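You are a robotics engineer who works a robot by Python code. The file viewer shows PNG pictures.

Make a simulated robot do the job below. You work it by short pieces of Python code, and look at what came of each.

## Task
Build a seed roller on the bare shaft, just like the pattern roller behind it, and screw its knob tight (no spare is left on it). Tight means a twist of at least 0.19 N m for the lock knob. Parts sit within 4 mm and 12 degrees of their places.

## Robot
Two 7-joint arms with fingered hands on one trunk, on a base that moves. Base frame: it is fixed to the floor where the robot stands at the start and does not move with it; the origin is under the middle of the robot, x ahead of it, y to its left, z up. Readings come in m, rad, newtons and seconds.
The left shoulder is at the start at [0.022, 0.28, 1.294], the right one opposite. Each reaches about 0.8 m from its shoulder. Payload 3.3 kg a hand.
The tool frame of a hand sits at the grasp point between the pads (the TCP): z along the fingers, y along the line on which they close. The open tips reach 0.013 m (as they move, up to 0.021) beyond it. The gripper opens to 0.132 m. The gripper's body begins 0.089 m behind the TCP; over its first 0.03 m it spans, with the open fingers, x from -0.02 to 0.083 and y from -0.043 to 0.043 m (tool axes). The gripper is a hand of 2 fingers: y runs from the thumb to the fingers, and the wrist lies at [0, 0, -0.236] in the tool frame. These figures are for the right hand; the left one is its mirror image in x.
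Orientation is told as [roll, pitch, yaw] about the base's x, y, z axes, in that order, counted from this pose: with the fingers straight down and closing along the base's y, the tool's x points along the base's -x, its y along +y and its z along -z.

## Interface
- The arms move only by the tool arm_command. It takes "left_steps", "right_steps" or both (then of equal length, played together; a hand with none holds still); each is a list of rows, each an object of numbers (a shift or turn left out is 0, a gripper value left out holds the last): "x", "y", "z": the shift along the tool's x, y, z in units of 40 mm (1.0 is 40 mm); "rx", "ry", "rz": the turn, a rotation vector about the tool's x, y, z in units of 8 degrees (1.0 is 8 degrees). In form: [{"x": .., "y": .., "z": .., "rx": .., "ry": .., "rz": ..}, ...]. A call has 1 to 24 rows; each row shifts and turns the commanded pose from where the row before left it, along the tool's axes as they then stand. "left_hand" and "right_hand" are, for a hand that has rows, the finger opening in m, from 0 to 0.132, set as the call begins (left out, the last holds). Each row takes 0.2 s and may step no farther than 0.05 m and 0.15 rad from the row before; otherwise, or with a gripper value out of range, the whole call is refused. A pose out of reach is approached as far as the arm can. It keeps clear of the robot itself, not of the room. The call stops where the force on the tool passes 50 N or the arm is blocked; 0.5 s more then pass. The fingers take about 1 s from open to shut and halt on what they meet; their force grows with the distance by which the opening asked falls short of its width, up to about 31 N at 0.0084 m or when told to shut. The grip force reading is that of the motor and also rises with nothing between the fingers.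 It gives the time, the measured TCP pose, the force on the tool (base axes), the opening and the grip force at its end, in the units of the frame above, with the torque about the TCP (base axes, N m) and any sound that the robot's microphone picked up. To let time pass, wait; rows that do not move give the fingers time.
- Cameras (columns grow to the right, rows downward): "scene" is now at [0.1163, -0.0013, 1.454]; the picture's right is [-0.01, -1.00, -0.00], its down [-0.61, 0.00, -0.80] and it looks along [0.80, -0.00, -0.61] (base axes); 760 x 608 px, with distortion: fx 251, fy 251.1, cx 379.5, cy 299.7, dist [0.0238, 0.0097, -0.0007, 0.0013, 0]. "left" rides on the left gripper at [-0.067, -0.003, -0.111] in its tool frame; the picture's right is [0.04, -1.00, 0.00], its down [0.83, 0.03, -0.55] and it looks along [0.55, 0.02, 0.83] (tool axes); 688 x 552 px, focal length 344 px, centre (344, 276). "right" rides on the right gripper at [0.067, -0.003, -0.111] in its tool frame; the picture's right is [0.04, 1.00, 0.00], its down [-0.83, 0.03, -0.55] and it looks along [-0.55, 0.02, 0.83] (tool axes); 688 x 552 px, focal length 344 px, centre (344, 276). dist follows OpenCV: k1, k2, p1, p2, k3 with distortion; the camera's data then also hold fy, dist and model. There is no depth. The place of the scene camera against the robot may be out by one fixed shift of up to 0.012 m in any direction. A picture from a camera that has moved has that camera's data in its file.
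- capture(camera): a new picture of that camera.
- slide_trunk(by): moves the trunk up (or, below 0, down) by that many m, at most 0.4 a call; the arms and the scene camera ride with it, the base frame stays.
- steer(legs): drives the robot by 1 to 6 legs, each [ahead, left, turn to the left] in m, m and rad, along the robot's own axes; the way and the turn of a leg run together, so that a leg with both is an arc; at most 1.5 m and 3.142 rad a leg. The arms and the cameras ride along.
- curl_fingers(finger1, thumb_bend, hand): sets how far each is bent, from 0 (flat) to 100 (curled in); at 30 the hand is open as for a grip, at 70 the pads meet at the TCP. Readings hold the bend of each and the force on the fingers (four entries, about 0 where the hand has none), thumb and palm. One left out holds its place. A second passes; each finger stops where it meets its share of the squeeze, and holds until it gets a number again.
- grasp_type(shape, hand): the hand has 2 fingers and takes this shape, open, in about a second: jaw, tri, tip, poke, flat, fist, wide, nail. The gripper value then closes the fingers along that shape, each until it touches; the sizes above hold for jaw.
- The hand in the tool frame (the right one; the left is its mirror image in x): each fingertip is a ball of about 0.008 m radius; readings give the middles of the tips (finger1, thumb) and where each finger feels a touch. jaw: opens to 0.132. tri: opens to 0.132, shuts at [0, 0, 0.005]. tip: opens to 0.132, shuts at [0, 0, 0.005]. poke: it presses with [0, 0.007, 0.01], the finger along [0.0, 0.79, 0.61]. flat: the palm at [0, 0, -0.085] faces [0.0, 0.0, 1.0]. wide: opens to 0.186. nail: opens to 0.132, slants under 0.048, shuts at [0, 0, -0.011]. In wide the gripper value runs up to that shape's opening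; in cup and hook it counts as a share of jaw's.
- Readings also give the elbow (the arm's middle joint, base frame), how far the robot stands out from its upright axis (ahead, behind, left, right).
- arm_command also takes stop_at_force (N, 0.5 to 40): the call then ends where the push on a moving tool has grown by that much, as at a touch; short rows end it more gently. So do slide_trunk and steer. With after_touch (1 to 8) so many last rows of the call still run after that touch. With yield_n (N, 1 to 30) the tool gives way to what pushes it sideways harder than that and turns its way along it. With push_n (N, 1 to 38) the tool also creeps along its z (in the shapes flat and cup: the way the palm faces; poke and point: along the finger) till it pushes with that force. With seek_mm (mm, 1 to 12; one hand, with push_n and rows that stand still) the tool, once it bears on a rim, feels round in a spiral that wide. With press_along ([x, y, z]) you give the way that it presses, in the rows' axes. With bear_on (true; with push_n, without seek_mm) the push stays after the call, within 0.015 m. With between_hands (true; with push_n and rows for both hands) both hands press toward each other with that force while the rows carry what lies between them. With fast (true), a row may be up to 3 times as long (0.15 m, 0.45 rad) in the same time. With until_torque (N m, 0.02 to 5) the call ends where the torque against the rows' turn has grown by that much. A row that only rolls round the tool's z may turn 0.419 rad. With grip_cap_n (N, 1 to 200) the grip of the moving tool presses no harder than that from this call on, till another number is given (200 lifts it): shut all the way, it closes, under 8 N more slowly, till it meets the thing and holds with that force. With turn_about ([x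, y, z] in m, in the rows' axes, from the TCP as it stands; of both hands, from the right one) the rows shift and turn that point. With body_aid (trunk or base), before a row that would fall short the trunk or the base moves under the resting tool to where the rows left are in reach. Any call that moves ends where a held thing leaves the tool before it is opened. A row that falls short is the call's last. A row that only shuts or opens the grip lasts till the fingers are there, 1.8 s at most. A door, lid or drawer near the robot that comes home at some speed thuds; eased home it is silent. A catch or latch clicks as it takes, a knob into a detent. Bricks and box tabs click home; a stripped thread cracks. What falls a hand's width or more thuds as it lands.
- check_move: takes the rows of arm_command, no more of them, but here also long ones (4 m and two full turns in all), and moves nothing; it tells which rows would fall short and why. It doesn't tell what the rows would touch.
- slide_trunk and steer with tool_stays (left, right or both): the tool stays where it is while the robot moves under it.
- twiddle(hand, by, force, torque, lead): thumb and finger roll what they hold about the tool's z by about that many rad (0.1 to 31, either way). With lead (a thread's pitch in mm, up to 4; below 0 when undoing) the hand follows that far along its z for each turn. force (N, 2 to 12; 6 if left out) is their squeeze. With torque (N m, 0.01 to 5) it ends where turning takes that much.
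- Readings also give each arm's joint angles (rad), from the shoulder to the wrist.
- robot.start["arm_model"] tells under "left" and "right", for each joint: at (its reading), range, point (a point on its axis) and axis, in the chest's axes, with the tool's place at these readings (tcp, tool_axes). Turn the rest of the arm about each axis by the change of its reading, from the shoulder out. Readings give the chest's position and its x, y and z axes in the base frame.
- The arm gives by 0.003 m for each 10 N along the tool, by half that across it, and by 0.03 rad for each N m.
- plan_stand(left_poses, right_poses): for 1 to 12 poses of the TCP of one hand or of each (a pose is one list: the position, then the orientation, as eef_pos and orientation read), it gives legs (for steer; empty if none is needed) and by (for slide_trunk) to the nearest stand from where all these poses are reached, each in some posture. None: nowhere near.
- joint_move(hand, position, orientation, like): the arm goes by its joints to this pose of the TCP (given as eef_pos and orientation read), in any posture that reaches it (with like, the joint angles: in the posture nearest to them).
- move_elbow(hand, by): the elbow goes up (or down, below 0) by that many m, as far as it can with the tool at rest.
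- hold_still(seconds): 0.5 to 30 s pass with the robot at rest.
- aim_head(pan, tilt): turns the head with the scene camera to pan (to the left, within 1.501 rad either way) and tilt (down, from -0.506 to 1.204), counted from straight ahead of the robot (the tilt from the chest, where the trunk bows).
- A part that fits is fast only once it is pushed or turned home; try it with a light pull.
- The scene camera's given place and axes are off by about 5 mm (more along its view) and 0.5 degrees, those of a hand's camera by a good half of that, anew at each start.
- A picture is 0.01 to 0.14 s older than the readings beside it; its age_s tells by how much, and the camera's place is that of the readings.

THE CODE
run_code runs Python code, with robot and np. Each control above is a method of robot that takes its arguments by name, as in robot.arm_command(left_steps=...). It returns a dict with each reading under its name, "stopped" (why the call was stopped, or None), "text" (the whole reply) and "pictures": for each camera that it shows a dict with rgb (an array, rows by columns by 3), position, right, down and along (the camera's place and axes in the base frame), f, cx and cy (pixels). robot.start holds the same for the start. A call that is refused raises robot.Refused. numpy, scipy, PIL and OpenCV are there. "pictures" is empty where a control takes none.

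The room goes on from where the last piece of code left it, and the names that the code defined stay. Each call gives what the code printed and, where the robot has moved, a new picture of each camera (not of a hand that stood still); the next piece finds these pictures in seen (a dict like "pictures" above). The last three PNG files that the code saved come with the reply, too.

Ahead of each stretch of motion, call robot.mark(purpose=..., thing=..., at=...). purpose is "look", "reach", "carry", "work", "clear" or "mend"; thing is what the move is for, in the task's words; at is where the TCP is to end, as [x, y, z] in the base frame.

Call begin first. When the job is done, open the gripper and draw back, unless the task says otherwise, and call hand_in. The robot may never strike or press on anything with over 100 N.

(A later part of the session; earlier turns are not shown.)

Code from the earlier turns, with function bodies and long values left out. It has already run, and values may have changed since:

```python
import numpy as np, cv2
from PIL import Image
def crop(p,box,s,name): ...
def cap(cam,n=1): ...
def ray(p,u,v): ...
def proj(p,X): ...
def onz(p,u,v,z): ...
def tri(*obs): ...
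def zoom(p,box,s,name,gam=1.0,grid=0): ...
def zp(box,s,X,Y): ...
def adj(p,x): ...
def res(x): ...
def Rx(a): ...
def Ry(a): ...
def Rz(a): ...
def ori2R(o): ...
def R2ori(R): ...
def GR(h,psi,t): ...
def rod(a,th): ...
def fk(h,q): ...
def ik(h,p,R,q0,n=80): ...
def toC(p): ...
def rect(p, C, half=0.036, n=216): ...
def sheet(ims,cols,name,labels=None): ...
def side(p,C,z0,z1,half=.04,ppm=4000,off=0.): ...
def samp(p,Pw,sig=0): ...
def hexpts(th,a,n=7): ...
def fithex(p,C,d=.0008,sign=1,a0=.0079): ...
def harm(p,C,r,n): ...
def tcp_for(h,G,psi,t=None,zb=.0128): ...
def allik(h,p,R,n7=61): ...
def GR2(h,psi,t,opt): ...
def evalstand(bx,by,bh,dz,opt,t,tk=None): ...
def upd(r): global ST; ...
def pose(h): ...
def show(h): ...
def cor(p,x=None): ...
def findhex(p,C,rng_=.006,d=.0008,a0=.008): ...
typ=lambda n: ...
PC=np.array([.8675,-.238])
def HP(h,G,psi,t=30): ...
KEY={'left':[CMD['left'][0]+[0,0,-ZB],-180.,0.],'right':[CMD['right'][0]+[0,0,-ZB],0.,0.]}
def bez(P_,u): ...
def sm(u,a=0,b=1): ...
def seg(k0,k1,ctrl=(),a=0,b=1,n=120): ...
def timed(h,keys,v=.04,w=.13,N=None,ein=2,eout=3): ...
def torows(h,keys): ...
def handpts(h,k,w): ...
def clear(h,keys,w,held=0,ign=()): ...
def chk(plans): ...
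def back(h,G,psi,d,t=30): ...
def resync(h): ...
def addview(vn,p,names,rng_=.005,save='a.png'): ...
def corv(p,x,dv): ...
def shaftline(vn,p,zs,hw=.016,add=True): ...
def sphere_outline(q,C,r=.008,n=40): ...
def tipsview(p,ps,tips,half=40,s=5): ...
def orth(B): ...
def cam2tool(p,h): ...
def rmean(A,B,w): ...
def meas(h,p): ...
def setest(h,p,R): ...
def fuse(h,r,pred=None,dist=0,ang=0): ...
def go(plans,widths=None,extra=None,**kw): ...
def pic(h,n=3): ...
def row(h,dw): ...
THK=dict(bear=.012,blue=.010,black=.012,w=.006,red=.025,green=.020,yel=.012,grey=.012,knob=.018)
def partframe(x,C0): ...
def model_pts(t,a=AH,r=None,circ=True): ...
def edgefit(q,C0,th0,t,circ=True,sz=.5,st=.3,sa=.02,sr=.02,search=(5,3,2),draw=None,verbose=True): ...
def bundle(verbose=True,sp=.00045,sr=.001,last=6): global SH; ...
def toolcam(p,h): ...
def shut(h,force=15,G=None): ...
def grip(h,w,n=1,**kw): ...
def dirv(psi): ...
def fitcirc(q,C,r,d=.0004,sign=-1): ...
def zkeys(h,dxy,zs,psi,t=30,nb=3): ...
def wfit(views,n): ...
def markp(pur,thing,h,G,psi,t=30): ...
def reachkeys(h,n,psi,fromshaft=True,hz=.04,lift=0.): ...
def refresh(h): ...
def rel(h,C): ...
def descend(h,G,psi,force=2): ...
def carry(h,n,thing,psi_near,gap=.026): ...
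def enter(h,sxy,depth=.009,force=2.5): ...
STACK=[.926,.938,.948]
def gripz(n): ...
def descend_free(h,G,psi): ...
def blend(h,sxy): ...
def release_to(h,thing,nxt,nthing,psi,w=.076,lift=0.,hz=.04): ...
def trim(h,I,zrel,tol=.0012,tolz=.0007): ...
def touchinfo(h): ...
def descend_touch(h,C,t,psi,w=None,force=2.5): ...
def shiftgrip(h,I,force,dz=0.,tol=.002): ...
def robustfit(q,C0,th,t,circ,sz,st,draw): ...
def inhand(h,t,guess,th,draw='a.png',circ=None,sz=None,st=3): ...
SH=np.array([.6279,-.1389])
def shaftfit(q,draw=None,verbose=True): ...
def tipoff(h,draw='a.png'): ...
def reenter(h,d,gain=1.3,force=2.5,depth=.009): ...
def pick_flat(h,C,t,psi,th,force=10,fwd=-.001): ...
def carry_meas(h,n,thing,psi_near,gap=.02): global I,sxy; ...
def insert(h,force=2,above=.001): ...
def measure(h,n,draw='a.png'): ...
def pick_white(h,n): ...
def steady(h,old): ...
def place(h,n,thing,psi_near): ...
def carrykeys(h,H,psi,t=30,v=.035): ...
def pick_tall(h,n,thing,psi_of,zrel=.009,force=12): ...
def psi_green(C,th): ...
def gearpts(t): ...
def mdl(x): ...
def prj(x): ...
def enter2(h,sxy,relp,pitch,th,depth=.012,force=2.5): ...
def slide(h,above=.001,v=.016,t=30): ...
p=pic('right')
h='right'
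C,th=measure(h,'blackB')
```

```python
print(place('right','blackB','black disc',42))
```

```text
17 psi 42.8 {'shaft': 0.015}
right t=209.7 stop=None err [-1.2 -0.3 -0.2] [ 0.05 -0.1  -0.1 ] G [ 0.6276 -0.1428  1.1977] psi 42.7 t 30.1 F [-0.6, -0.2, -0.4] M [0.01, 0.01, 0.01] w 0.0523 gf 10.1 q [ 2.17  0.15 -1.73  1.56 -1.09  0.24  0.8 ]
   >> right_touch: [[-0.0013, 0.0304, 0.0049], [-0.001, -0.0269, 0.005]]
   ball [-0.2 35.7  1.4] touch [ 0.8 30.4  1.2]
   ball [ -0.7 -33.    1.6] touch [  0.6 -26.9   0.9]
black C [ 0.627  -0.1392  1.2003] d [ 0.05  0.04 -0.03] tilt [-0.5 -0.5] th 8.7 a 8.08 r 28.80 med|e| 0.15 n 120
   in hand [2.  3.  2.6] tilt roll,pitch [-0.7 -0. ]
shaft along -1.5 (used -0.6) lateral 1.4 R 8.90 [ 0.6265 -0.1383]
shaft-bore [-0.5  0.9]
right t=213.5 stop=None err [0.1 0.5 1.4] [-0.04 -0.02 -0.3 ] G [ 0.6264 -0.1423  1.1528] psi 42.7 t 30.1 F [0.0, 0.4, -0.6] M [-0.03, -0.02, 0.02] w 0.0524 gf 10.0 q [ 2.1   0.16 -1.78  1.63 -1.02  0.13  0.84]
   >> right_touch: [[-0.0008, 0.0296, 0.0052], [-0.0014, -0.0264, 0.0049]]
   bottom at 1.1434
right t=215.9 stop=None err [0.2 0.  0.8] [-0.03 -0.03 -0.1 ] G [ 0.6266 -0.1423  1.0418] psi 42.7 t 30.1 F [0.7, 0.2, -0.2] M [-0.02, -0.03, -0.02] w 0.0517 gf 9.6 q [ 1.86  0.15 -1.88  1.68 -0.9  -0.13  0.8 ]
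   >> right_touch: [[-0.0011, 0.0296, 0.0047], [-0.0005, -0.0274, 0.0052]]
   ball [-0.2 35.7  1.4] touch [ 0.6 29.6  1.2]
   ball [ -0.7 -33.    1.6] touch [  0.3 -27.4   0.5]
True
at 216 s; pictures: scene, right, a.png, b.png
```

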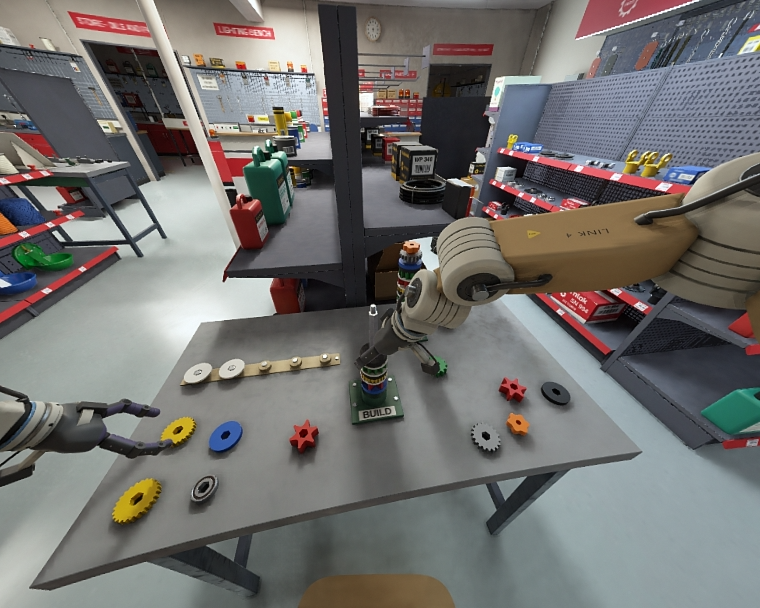

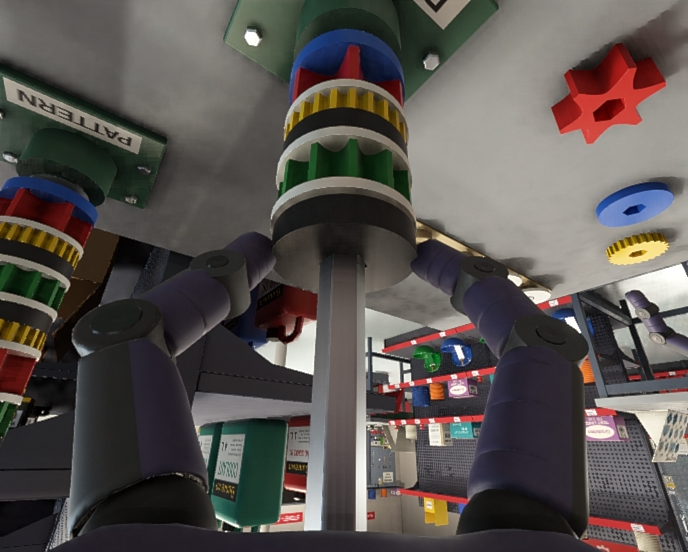

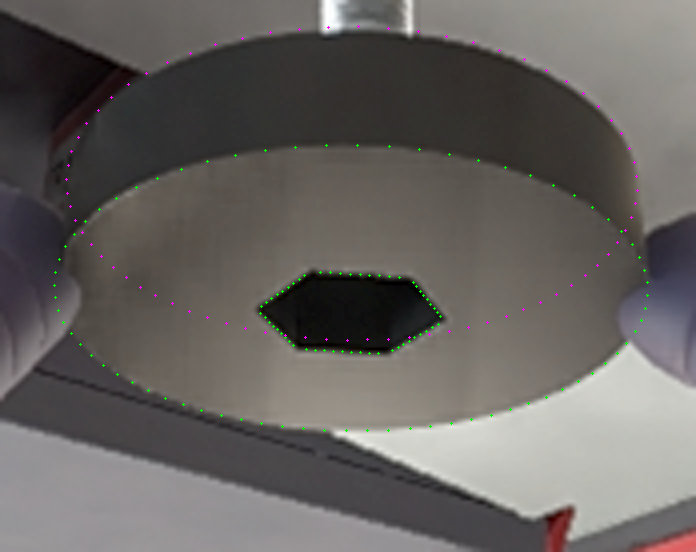

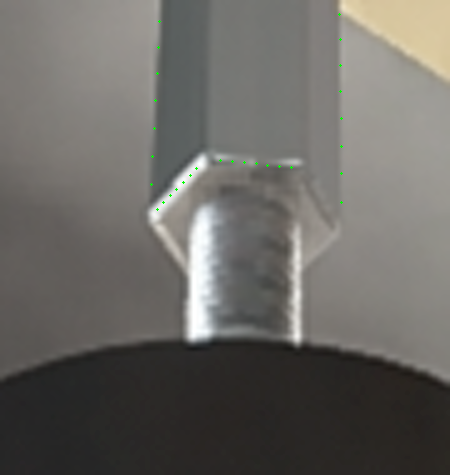

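```python
release_to('right','black disc','redC','red star wheel',21.5,w=.072)
h='left'; C,th=measure(h,'yelB'); psi=(th+7.5-90-KEY[h][1]+7.5)%15-7.5+KEY[h][1]; print(psi)
markp('reach','yellow wheel',h,np.r_[C[:2],.8895],psi)
I=pick_flat(h,C,'yel',psi,th)
```

```text
right t=216.8 None err [ 0.1  0.4 -0.3] w 0.073 gf 0.1 F [0.2, -0.5, -0.1] tips [[0.0, 0.0442, 0.0054], [0.0001, -0.0446, 0.0049]] [0.0, 0.0, 0.1, 0.1, 0.0, 0.0]
15 {'stack': 0.01} stack 1.0428
right t=220.9 stop=None err [ 2.2 -1.3 -1.1] [ 0.07 -0.29  0.4 ] G [ 0.6297 -0.4867  0.9352] psi 21.9 t 30.3 F [1.0, -0.2, 0.0] M [0.01, 0.0, 0.03] w 0.0729 gf 0.0 q [ 1.64  1.06 -2.07  1.83 -0.61 -0.25  0.27]
yel C [0.5498 0.2799 0.8922] d [ 0.04 -0.04 -0.05] tilt [0.2 0.2] th 55.0 a 8.08 r 29.00 med|e| 0.13 n 54
   rel [ 12.5   3.  -36.6]
-42.50942745792215
left t=224.3 stop=stopped in row 12 (left hand): the force on the tool changed by as much as was asked; the commanded pose now lies on the row's line, as far along as the tool got err [0. 0. 0.] [0. 0. 0.] G [0.5485 0.2796 0.8903] psi -42.5 t 30.1 F [-0.5, -0.3, 0.4] M [-0.02, 0.0, 0.04] w 0.0724 gf 0.1 q [ 1.6   1.35 -2.2   1.73 -0.48  0.12 -0.39]
yel C [0.549  0.2804 0.8926] d [ 0.17 -0.16 -0.14] tilt [0.3 0.2] th 54.8 a 8.08 r 29.00 med|e| 0.07 n 54
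   in hand [-0.2  0.9  2.4] tilt roll,pitch [0.1 0.3]
left t=225.6 None err [0.  0.  0.1] w 0.0516 gf 9.9 F [-0.3, 0.2, -0.7] tips [[-0.0008, 0.0339, 0.0042], [-0.0005, -0.0343, 0.0048]] [6.9, 0.0, 0.1, 0.0, 6.8, 0.0]
   ball [ -1.3 -33.9   0.7] touch [ -0.9 -28.6   1. ]
   ball [-0.8 34.3  0.3] touch [-0.8 28.3  0.4]
yel C [0.5482 0.28   0.8928] d [-0.22  0.2   0.17] tilt [0.9 0.6] th 55.1 a 8.08 r 29.00 med|e| 0.05 n 54
   in hand [-0.5  0.   2.5] tilt roll,pitch [0.3 1.1]
at 226 s; pictures: scene, right, left, a.png
```

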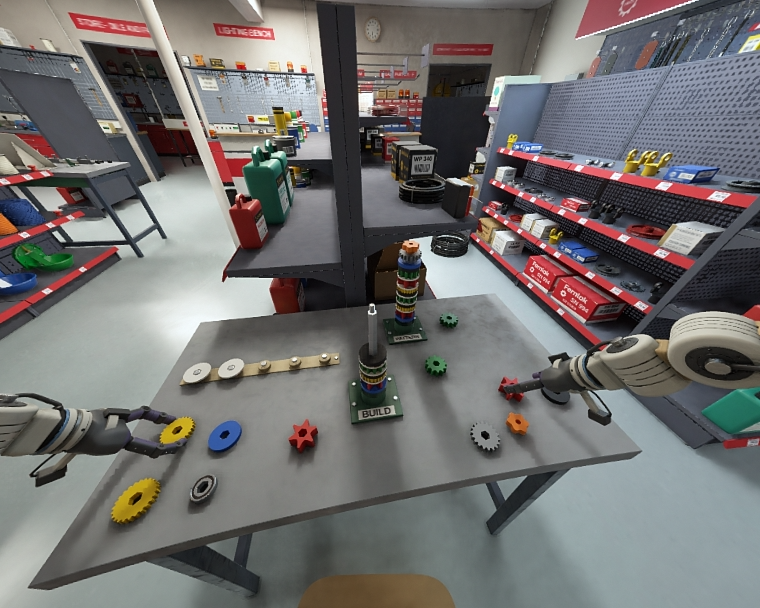

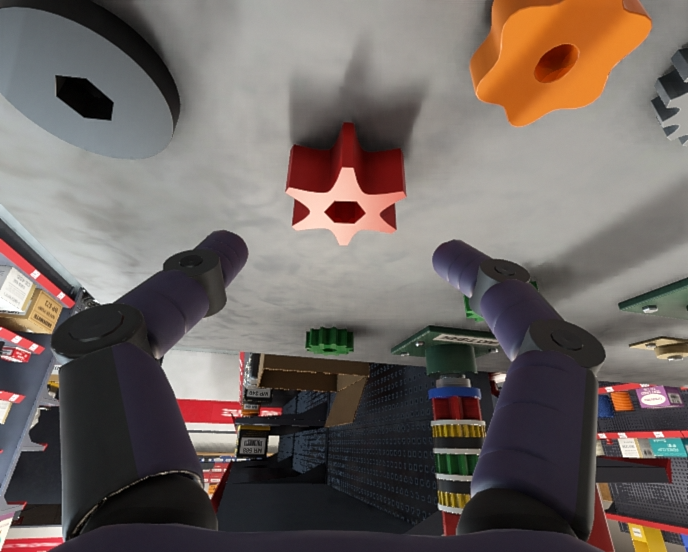

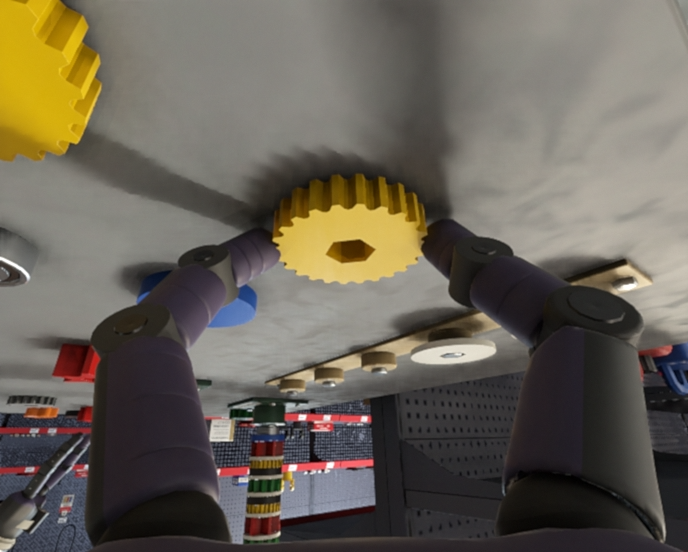

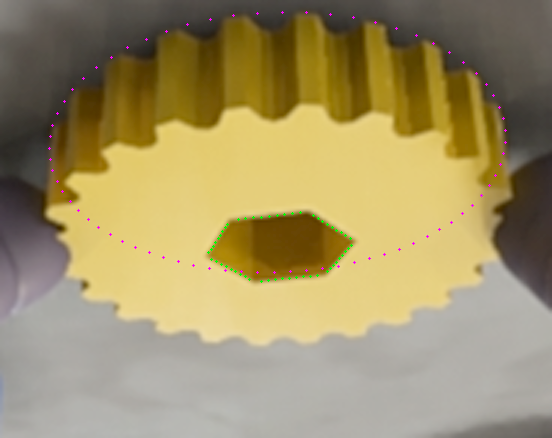

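```python
_timed=timed
def timed(h,keys,v=.04,w=.13,N=None,ein=2,eout=3):
    k=_timed(h,keys,v,w,N,ein,eout)
    return k if len(k)<=24 else _timed(h,keys,v,w,24,ein,eout)
print(place('left','yelB','yellow wheel',-30))
```

```text
23 psi -28.6 {'shaft': 0.016}
left t=231.2 stop=None err [0.  1.8 0.3] [-0.05 -0.05 -0.08] G [ 0.6283 -0.1374  1.1984] psi -28.7 t 30.1 F [0.2, -0.9, 0.4] M [0.03, 0.03, 0.02] w 0.0508 gf 10.1 q [ 2.2   0.08 -1.71  1.56 -1.2   0.16  1.08]
   >> left_touch: [[0.0004, 0.0287, 0.0049], [0.0009, -0.0272, 0.0058]]
   ball [ -1.3 -33.9   0.7] touch [  0.  -28.7   0.7]
   ball [-0.5 32.6 -0.5] touch [ 0.9 27.2  0.2]
yel C [ 0.6282 -0.1375  1.2011] d [-0.2   0.11  0.13] tilt [0.8 1.3] th 9.2 a 8.08 r 29.00 med|e| 0.04 n 54
   in hand [-0.1 -0.2  2.7] tilt roll,pitch [0.1 1.5]
shaft along 0.0 (used 0.0) lateral 0.2 R 9.20 [ 0.628  -0.1387]
shaft-bore [-0.2 -1.2]
left t=234.8 stop=None err [-1.5  1.7 -3.2] [ 0.08  0.03 -0.14] G [ 0.6265 -0.137   1.1487] psi -29.0 t 30.0 F [0.1, 0.2, 0.3] M [0.04, -0.01, -0.01] w 0.0508 gf 10.4 q [ 2.1   0.09 -1.74  1.64 -1.16  0.04  1.11]
   >> left_touch: [[0.0002, 0.0287, 0.0055], [0.0006, -0.0263, 0.0051]]
   bottom at 1.1394
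left t=236.9 stop=None err [-0.9 -0.9  1.3] [ 0.09 -0.04 -0.06] G [ 0.6259 -0.1377  1.0541] psi -29.0 t 30.0 F [0.8, -0.7, 0.6] M [0.02, -0.01, -0.01] w 0.0508 gf 10.4 q [ 1.89  0.08 -1.84  1.69 -1.06 -0.2   1.11]
   >> left_touch: [[0.0001, 0.0294, 0.0047], [0.0003, -0.0271, 0.0061]]
   ball [ -1.3 -33.9   0.7] touch [ -0.3 -29.4   0.7]
   ball [-0.5 32.6 -0.5] touch [ 0.6 27.1 -0.3]
True
at 237 s; pictures: scene, left, a.png, b.png
```

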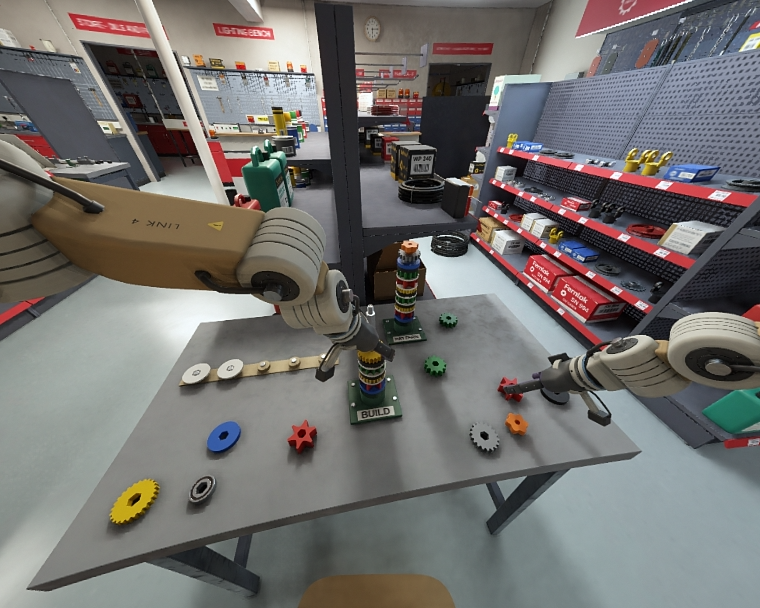

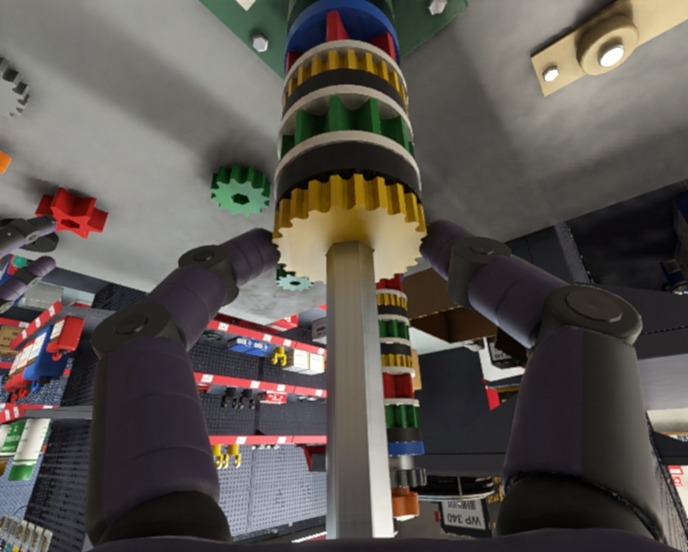

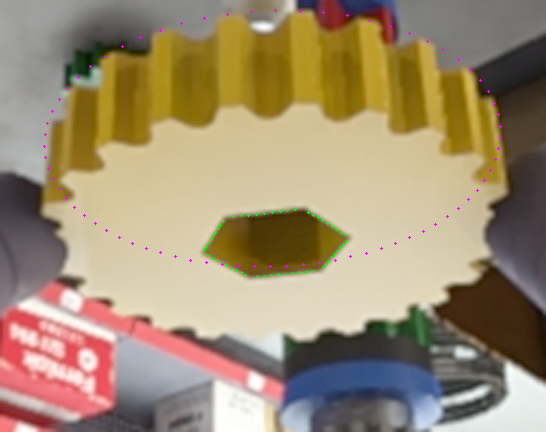

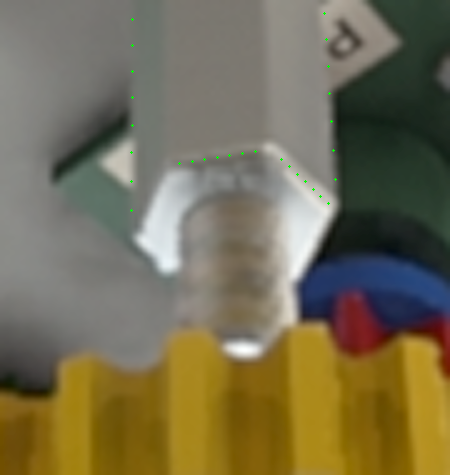

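```python
release_to('left','yellow wheel','w4','white disc',-38)
I=pick_white('left','w4')
```

```text
left t=238.1 None err [-0.5 -0.3  0.6] w 0.0767 gf 0.1 F [0.5, 0.0, 0.5] tips [[-0.0003, 0.0458, 0.0052], [-0.0002, -0.0472, 0.0053]] [0.0, 0.0, 0.1, 0.0, 0.0, 0.0]
16 {'stack': 0.013} stack 1.0548
left t=241.9 stop=None err [-2.1  3.4 -1.4] [-0.11 -0.13 -0.01] G [0.6911 0.2469 0.9365] psi -38.0 t 30.2 F [-0.8, -0.2, -0.2] M [-0.01, 0.01, 0.0] w 0.0767 gf 0.2 q [ 1.63  0.94 -2.07  1.3  -0.6   0.26 -0.17]
w C [0.701  0.2371 0.8999] d [ 0.77 -0.63 -0.82] tilt [0. 0.] th 55.9 a 8.10 r 30.02 med|e| 0.11 n 125
   rel [ 14.   -1.6 -36.6]
left t=244.0 stop=None err [ 2.7 -3.3 -0.3] [-0.06 -0.19  0.02] G [0.7038 0.2338 0.8968] psi -38.0 t 30.1 F [0.6, -0.1, 0.1] M [0.02, 0.0, -0.02] w 0.0767 gf 0.0 q [ 1.5   0.85 -2.05  1.18 -0.52  0.27 -0.17]
w C [0.7028 0.2361 0.9002] d [-0.55  0.42  0.4 ] tilt [-0.1 -0. ] th 55.7 a 8.10 r 30.02 med|e| 0.09 n 126
   in hand [-2.2  1.3  3.4] tilt roll,pitch [-0.  -0.1]
left t=245.6 None err [ 0.   0.2 -0.1] w 0.0545 gf 9.0 F [-0.1, -0.4, 0.0] tips [[0.0, 0.0348, 0.0047], [0.0, -0.0362, 0.004]] [7.7, 0.0, 0.0, 0.0, 7.8, 0.0]
   ball [ -0.4 -34.8   0.7] touch [ -0.4 -30.9   0.2]
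   ball [-0.8 36.2  1.3] touch [-0.6 30.1  1.8]
w C [0.702  0.236  0.9006] d [-0.58  0.45  0.43] tilt [-0.4 -0.6] th 56.8 a 8.10 r 30.02 med|e| 0.13 n 121
   in hand [-2.7  0.6  3.8] tilt roll,pitch [ 0.  -0.7]
at 246 s; pictures: scene, left, a.png
```

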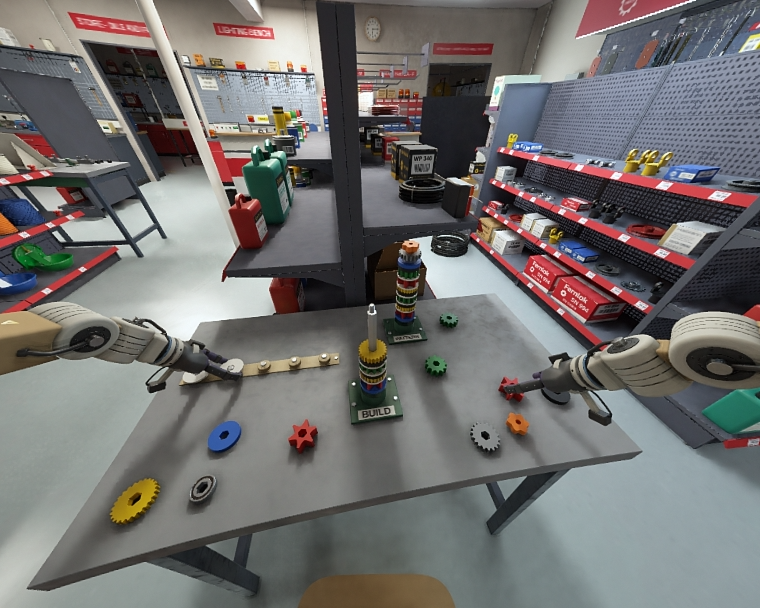

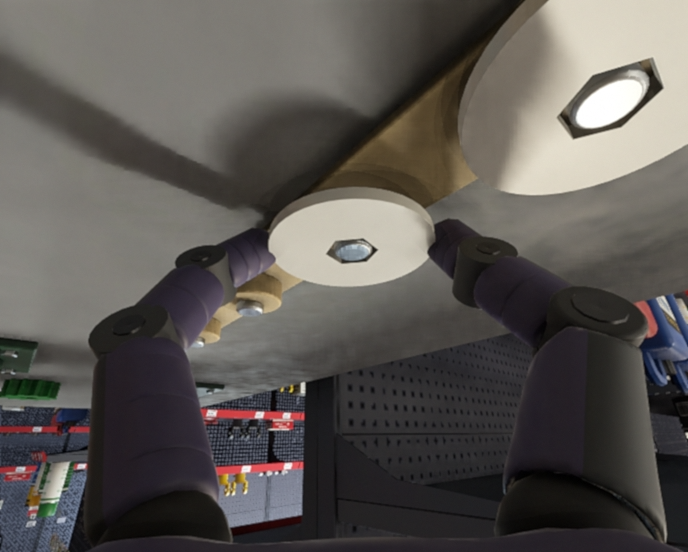

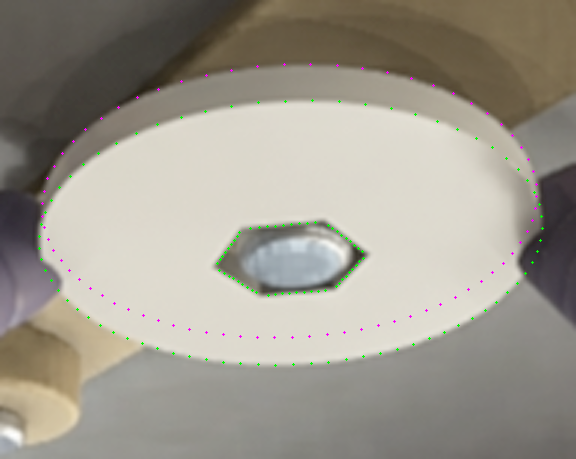

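```python
print(place('left','w4','white disc',-28))
```

```text
21 psi -25.8 {'shaft': 0.007}
left t=250.9 stop=None err [ 2.2 -0.6 -0.3] [ 0.15  0.48 -0.12] G [ 0.6322 -0.1412  1.189 ] psi -25.9 t 29.5 F [0.4, 1.4, -0.7] M [-0.04, -0.02, 0.02] w 0.0539 gf 8.8 q [ 2.19  0.04 -1.73  1.52 -1.2   0.16  1.12]
   >> left_touch: [[-0.0005, 0.0299, 0.0043], [0.0002, -0.0292, 0.0055]]
   ball [ -0.4 -34.8   0.7] touch [ -1.  -29.9   0.8]
   ball [-0.5 35.8  0.1] touch [ 0.2 29.2  0.1]
w C [ 0.63   -0.1396  1.1931] d [-0.46  0.22  0.3 ] tilt [-0.3 -0.6] th 11.6 a 8.09 r 30.03 med|e| 0.25 n 113
   in hand [-2.7  0.4  4.1] tilt roll,pitch [ 0.  -0.6]
shaft along -0.7 (used -0.3) lateral 0.1 R 9.20 [ 0.6276 -0.1387]
shaft-bore [-2.3  1. ]
left t=254.1 stop=None err [-1.   0.9  1.7] [ 0.13 -0.29  0.22] G [ 0.629  -0.1396  1.1455] psi -28.3 t 29.7 F [1.3, 0.3, 0.1] M [0.0, -0.01, -0.02] w 0.0539 gf 8.8 q [ 2.1   0.07 -1.76  1.62 -1.15  0.05  1.12]
   >> left_touch: [[0.0001, 0.0307, 0.0051], [-0.0005, -0.0286, 0.0049]]
   bottom at 1.1451
left t=256.2 stop=None err [-1.4  1.   0.1] [-0.12  0.13 -0.01] G [ 0.6279 -0.1389  1.0562] psi -28.3 t 29.7 F [0.5, -0.6, 0.5] M [0.0, 0.0, -0.02] w 0.0539 gf 8.6 q [ 1.91  0.06 -1.85  1.67 -1.06 -0.17  1.13]
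   >> left_touch: [[0.0001, 0.0302, 0.0054], [0.0001, -0.0292, 0.0049]]
   ball [ -0.4 -34.8   0.8] touch [  0.  -30.2   0.2]
   ball [-0.5 35.8  0.1] touch [-0.2 29.2  0.5]
True
at 256 s; pictures: scene, left, a.png, b.png
```

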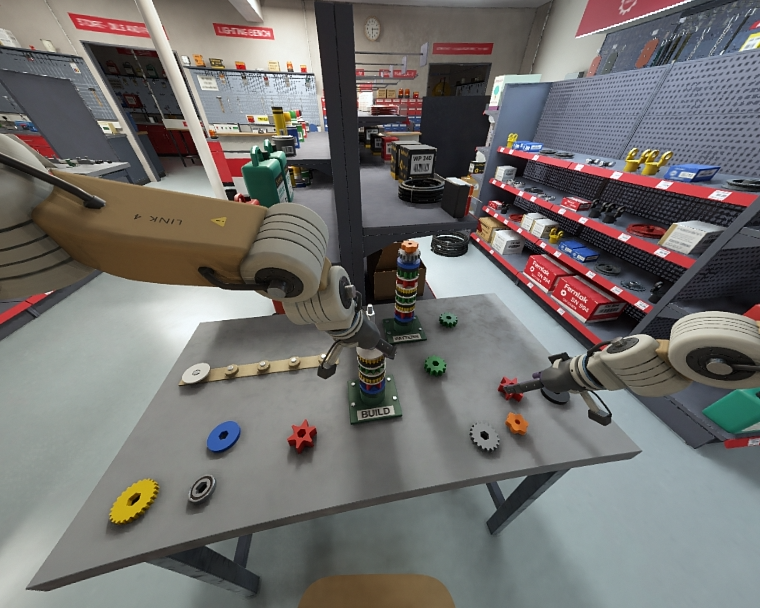

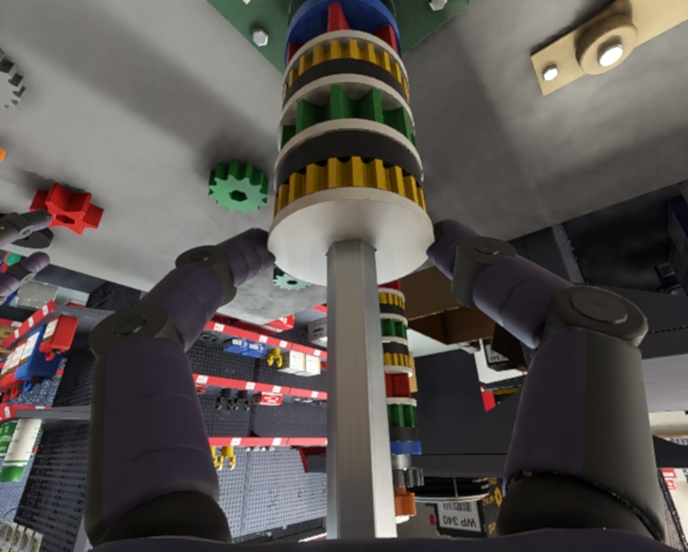

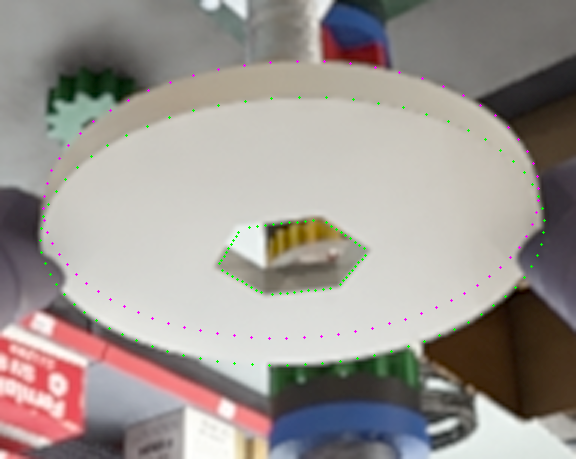

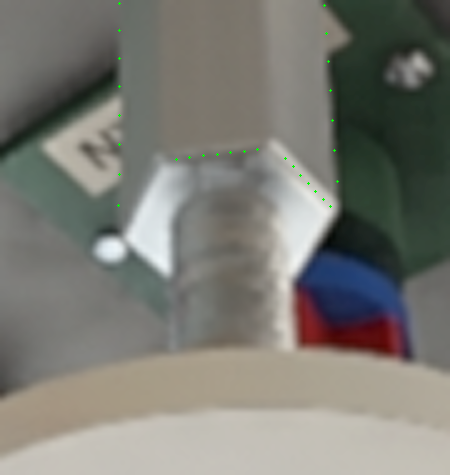

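```python
release_to('left','white disc','w5','white disc',-30)
h='right'
I=pick_tall(h,'redC','red star wheel',lambda C,th:(th-90-KEY[h][1]+30)%60-30+KEY[h][1],.0095)
```

```text
left t=257.2 None err [-0.4  0.6  0.4] w 0.077 gf 0.0 F [0.4, -0.3, -0.3] tips [[-0.0007, 0.0458, 0.0047], [-0.0001, -0.0469, 0.0052]] [0.0, 0.0, 0.0, 0.0, 0.1, 0.1]
18 {'stack': 0.011} stack 1.0593
left t=262.0 stop=None err [-1.4 -1.3  0.9] [-0.24 -0.06 -0.12] G [0.6789 0.32   0.9388] psi -30.1 t 30.2 F [-0.1, 0.6, 0.4] M [-0.05, 0.01, -0.01] w 0.0770 gf 0.1 q [ 1.61  1.05 -2.05  1.23 -0.62  0.3  -0.19]
red C [ 0.6373 -0.4819  0.9053] d [-0.21 -0.09  0.17] tilt [-0.1  0. ] th 52.4 a 8.08 r 29.00 med|e| 0.08 n 54
   rel [ 10.8   3.4 -29.1]
right t=263.3 stop=None err [ 1.4  0.5 -0.1] [0.11 0.12 0.04] G [ 0.6381 -0.4815  0.8958] psi 22.4 t 30.0 F [1.1, 0.0, -0.5] M [-0.01, -0.01, 0.02] w 0.0729 gf 0.0 q [ 1.55  0.99 -2.12  1.73 -0.5  -0.24  0.24]
red C [ 0.6372 -0.481   0.9054] d [-0.12 -0.05  0.06] tilt [-0.2  0.1] th 52.3 a 8.08 r 29.00 med|e| 0.09 n 54
   in hand [-0.7  0.8  9.6] tilt roll,pitch [-0.1  0.2]
right t=265.3 None err [0.5 0.1 0.1] w 0.0311 gf 12.1 F [-0.1, -0.5, 0.2] tips [[0.0005, 0.0241, 0.005], [0.0007, -0.0223, 0.0042]] [8.9, 0.0, 0.1, 0.1, 8.6, 0.0]
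   ball [-0.7 24.1  0.2] touch [-0.2 19.8  0.8]
   ball [ -1.3 -22.3   0.7] touch [ -1.2 -16.5   1.3]
red C [ 0.6359 -0.4793  0.9059] d [-0.84 -0.37  0.45] tilt [-0.2 -0.5] th 50.5 a 8.09 r 29.00 med|e| 0.12 n 54
   in hand [-1.4  3.  10. ] tilt roll,pitch [-0.4 -0.4]
at 265 s; pictures: scene, right, left, a.png
```

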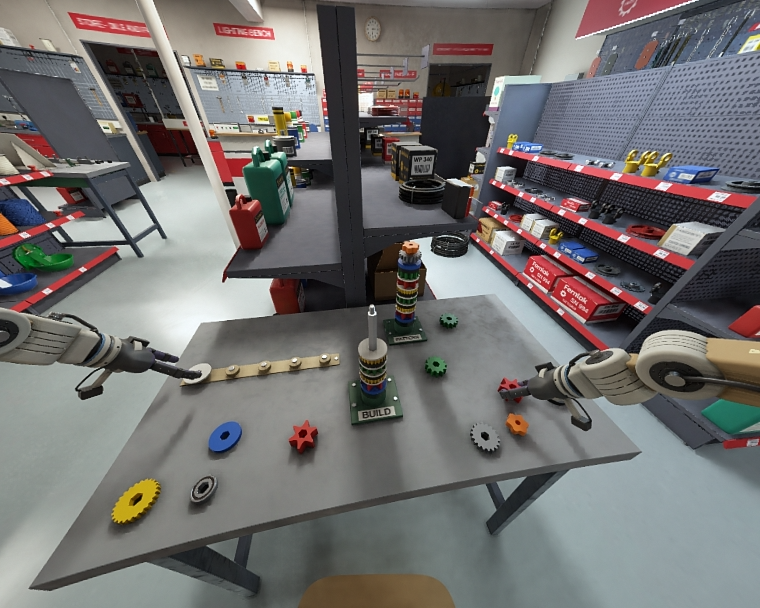

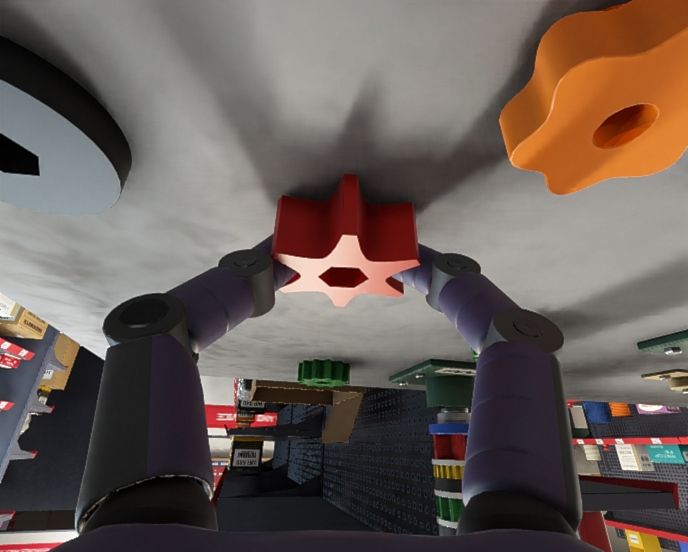

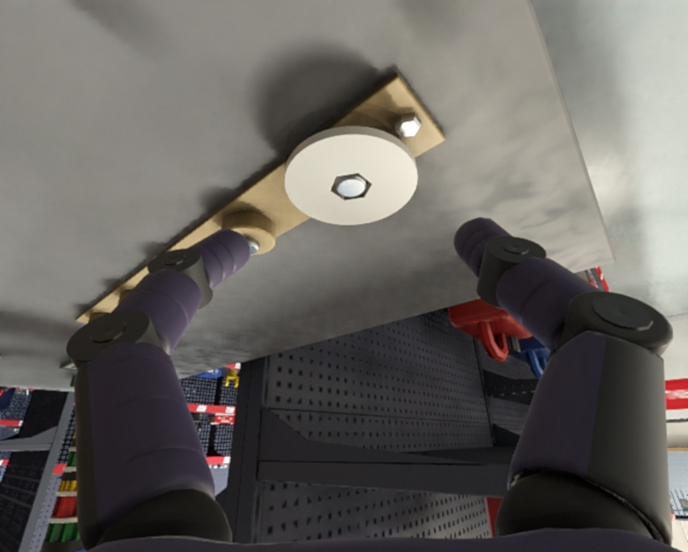

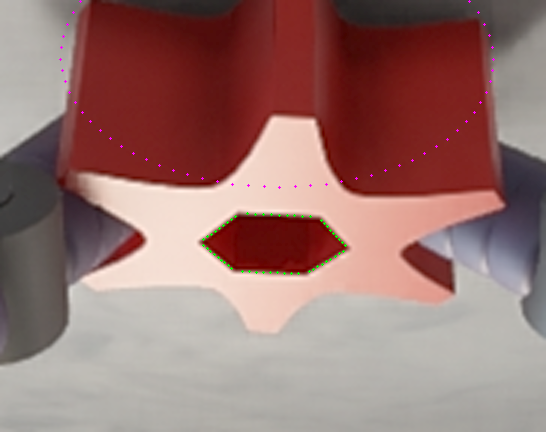

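```python
print(place('right','redC','red star wheel',40))
```

```text
21 psi 40.9 {}
right t=270.0 stop=None err [-0.5  1.7 -0.5] [0.13 0.07 0.05] G [ 0.6304 -0.1385  1.2031] psi 41.0 t 30.0 F [0.0, -0.7, -0.3] M [0.03, -0.04, 0.03] w 0.0306 gf 12.5 q [ 2.21  0.12 -1.75  1.52 -1.08  0.26  0.84]
   >> right_touch: [[0.0004, 0.0186, 0.0053], [-0.0002, -0.0166, 0.0038]]
   ball [-0.7 24.1  0.2] touch [-0.4 18.6  0. ]
   ball [ -1.3 -22.3   0.7] touch [ -0.7 -16.6   1.5]
red C [ 0.6272 -0.137   1.2135] d [-0.53 -0.48  0.35] tilt [-0.9 -1.4] th 8.5 a 8.09 r 29.00 med|e| 0.08 n 54
   in hand [-1.5  3.3 10.4] tilt roll,pitch [-1.5 -0.4]
shaft along -1.1 (used -0.5) lateral 0.6 R 8.90 [ 0.6271 -0.1388]
shaft-bore [-0.1 -1.8]
right t=273.7 stop=None err [-0.4  0.4  1.1] [-0.56  0.08 -0.14] G [ 0.629  -0.1407  1.1579] psi 41.4 t 29.6 F [0.4, 0.2, -0.2] M [-0.03, 0.0, -0.02] w 0.0307 gf 12.5 q [ 2.12  0.13 -1.78  1.6  -1.04  0.15  0.86]
   >> right_touch: [[0.0005, 0.0183, 0.0048], [0.0001, -0.0165, 0.004]]
   bottom at 1.1433
right t=275.8 stop=None err [-0.   0.7  0.2] [ 0.33 -0.13  0.05] G [ 0.629  -0.1401  1.0751] psi 41.4 t 29.9 F [0.0, -0.4, -0.4] M [-0.01, 0.0, 0.0] w 0.0307 gf 11.5 q [ 1.94  0.13 -1.84  1.66 -0.96 -0.05  0.84]
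   >> right_touch: [[-0.0001, 0.0188, 0.0041], [0.0003, -0.0162, 0.0041]]
   ball [-0.7 24.1  0.3] touch [-0.6 18.8  1.3]
   ball [ -1.3 -22.3   0.7] touch [ -1.  -16.2   1. ]
True
at 276 s; pictures: scene, right, a.png, b.png
```

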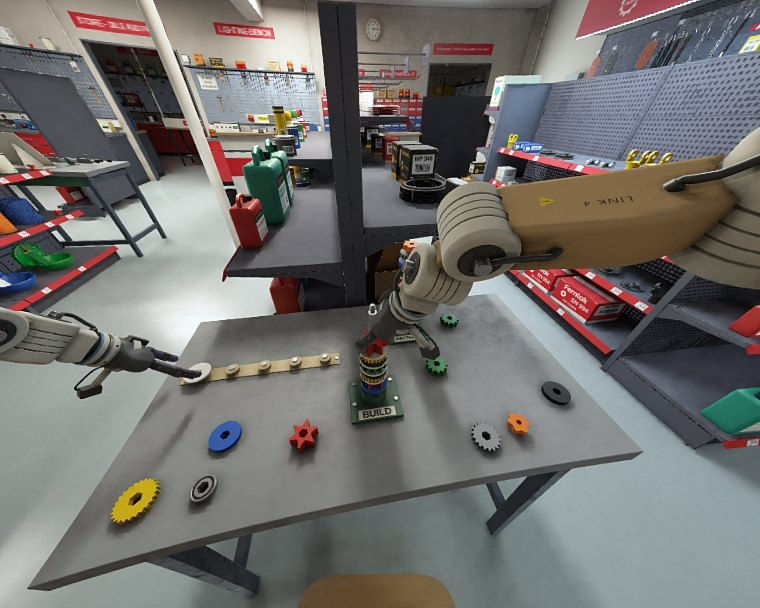

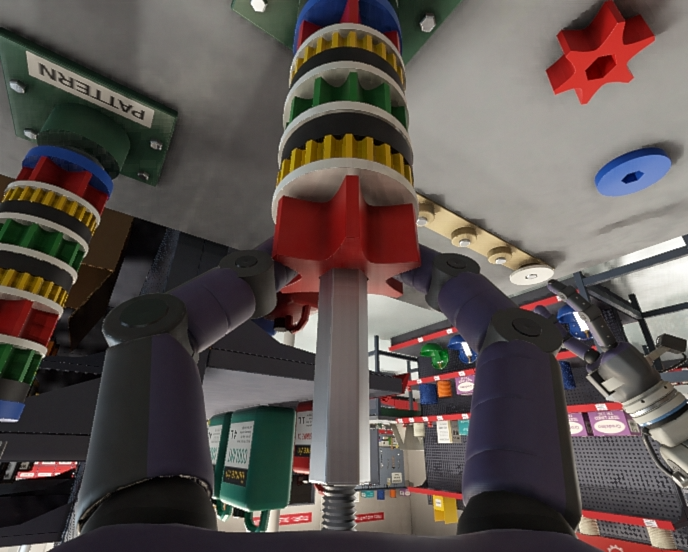

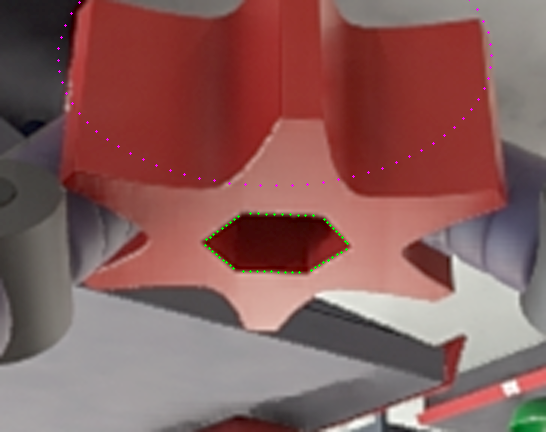

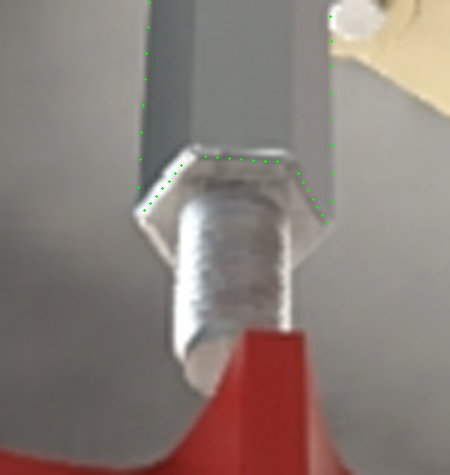

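```python
p=pic('right',6); q=cor(p)
Image.fromarray(side(q,np.array([.6273,-.1387]),1.14,1.18,half=.015,ppm=25000,off=.005)).save('c.png')
release_to('right','red star wheel','greenB','green wheel',14.3,w=.074)
I=pick_white('left','w5')
Image.open('c.png').save('c.png')
```

```text
right t=277.3 None err [-0.3 -0.2  0.1] w 0.0738 gf 0.1 F [0.0, -0.2, 0.1] tips [[-0.0001, 0.0445, 0.0053], [0.0003, -0.0466, 0.0037]] [0.1, 0.0, 0.0, 0.0, 0.0, 0.0]
12 {'stack': 0.01} stack 1.0842999999999998
right t=280.1 stop=None err [-0.1  1.6 -1. ] [ 0.3  -0.04 -0.01] G [ 0.6991 -0.3087  0.9314] psi 14.3 t 30.1 F [0.3, -0.6, -0.2] M [0.0, 0.01, 0.04] w 0.0740 gf 0.1 q [ 1.64  0.39 -2.06  1.54 -0.77 -0.35  0.86]
w C [0.6909 0.3156 0.9007] d [ 0.04 -0.02 -0.03] tilt [-0. -0.] th 9.3 a 8.10 r 30.02 med|e| 0.11 n 126
   rel [ 11.7   0.7 -37.9]
left t=281.8 stop=None err [-0.5  0.6 -1.6] [ 0.08 -0.05 -0.01] G [0.6906 0.316  0.8969] psi -30.2 t 30.0 F [0.8, 0.3, -1.4] M [-0.01, -0.01, 0.05] w 0.0770 gf 0.0 q [ 1.51  0.96 -2.1   1.12 -0.49  0.32 -0.16]
w C [0.6904 0.3161 0.9008] d [-1.46  0.86  0.96] tilt [-0.1 -0.1] th 9.0 a 8.10 r 30.02 med|e| 0.10 n 126
   in hand [-0.2  0.1  4. ] tilt roll,pitch [-0.1 -0.2]
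left shifted [-0.  0.  1.] t 283.5 w 0.0538 gf 9.2 F [0.4, -0.1, 0.2]
   ball [ -0.5 -35.5   0.6] touch [ -0.8 -29.4   0.9]
   ball [ 0.  34.3  0.2] touch [ 0.1 29.1  0.5]
w C [0.6897 0.3149 0.9003] d [-0.56  0.33  0.38] tilt [-0.1  0.2] th 9.7 a 8.10 r 30.02 med|e| 0.13 n 119
   in hand [-1.  -0.   3.4] tilt roll,pitch [-0.2  0.1]
at 283 s; pictures: scene, right, left, a.png, c.png
```

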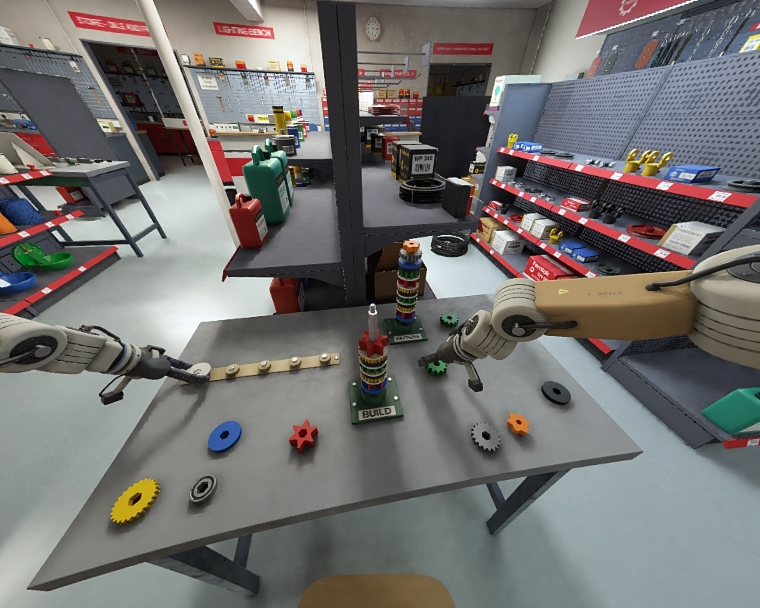

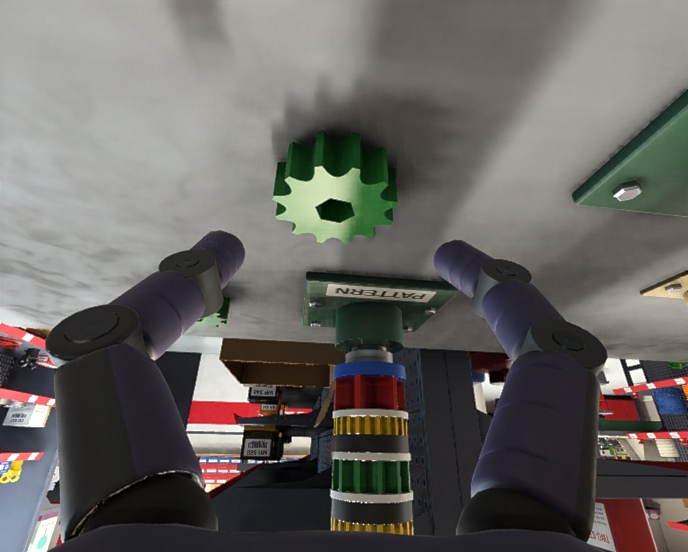

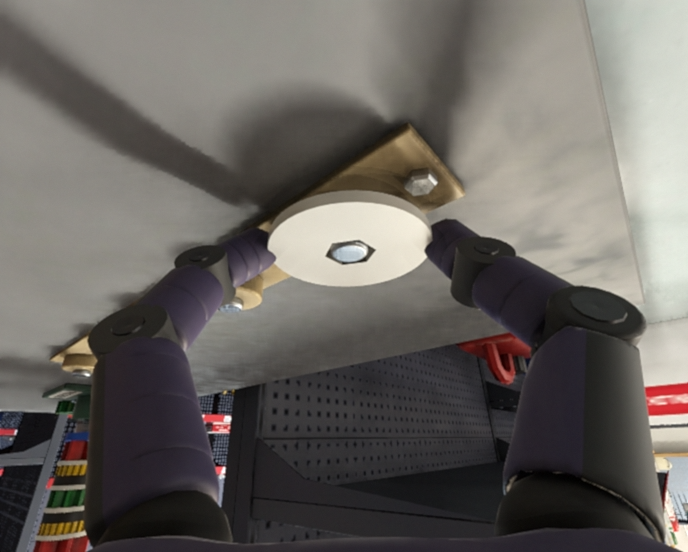

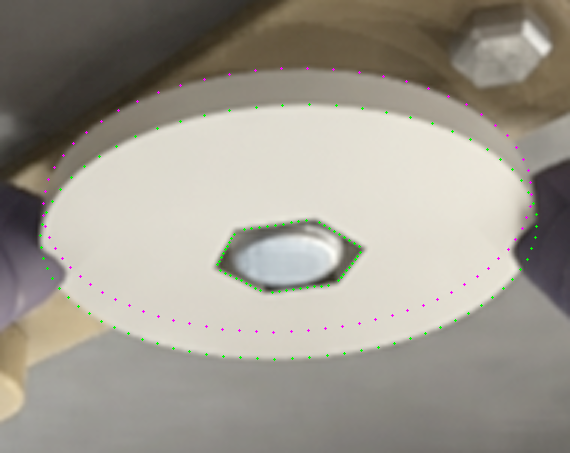

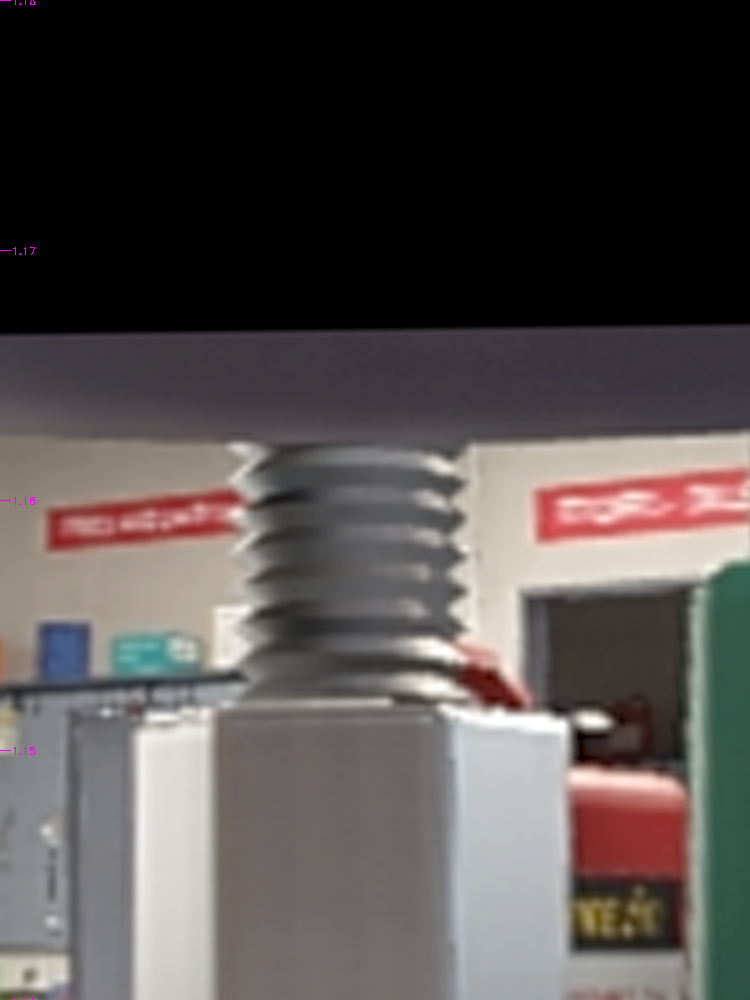

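```python
print(place('left','w5','white disc',-30))
```

```text
23 psi -30.8 {'shaft': 0.008}
left t=289.0 stop=None err [ 1.3 -0.  -1. ] [ 0.07  0.07 -0.17] G [ 0.63   -0.1394  1.1888] psi -31.0 t 29.9 F [0.3, 0.0, 0.1] M [-0.04, 0.04, 0.01] w 0.0538 gf 9.7 q [ 2.18  0.08 -1.72  1.56 -1.18  0.16  1.03]
   >> left_touch: [[-0.0002, 0.0297, 0.0044], [0.0, -0.0289, 0.0049]]
   ball [ -0.5 -35.5   0.6] touch [ -0.7 -29.7   0.8]
   ball [ 0.  34.3  0.2] touch [-0.3 28.9  0.5]
w C [ 0.6294 -0.1389  1.1924] d [-0.4   0.24  0.26] tilt [-0.   0.3] th 8.3 a 8.10 r 30.03 med|e| 0.26 n 117
   in hand [-0.8  0.1  3.6] tilt roll,pitch [-0.2  0.3]
shaft along -0.5 (used -0.2) lateral -0.7 R 9.20 [ 0.6273 -0.1394]
shaft-bore [-2.  -0.5]
left t=292.3 stop=None err [2.2 0.7 0.3] [0.06 0.25 0.19] G [ 0.6299 -0.1392  1.1453] psi -30.0 t 29.7 F [0.0, 0.6, -0.3] M [0.02, -0.02, 0.02] w 0.0536 gf 8.8 q [ 2.1   0.08 -1.77  1.62 -1.12  0.06  1.1 ]
   >> left_touch: [[-0.0007, 0.0299, 0.0048], [-0.0008, -0.0282, 0.0042]]
   bottom at 1.1444
left t=294.2 stop=None err [-1.  -0.5 -0.2] [-0.05 -0.    0.01] G [ 0.6292 -0.1395  1.086 ] psi -30.0 t 29.7 F [0.1, 0.5, 0.1] M [0.01, 0.01, 0.02] w 0.0536 gf 9.3 q [ 1.98  0.07 -1.82  1.67 -1.07 -0.09  1.11]
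   >> left_touch: [[-0.0002, 0.0306, 0.0052], [0.0001, -0.0292, 0.0052]]
   ball [ -0.5 -35.5   0.7] touch [ -0.3 -30.6   0.2]
   ball [ 0.  34.3  0.1] touch [-0.1 29.2  0.3]
True
at 294 s; pictures: scene, left, a.png, b.png
```

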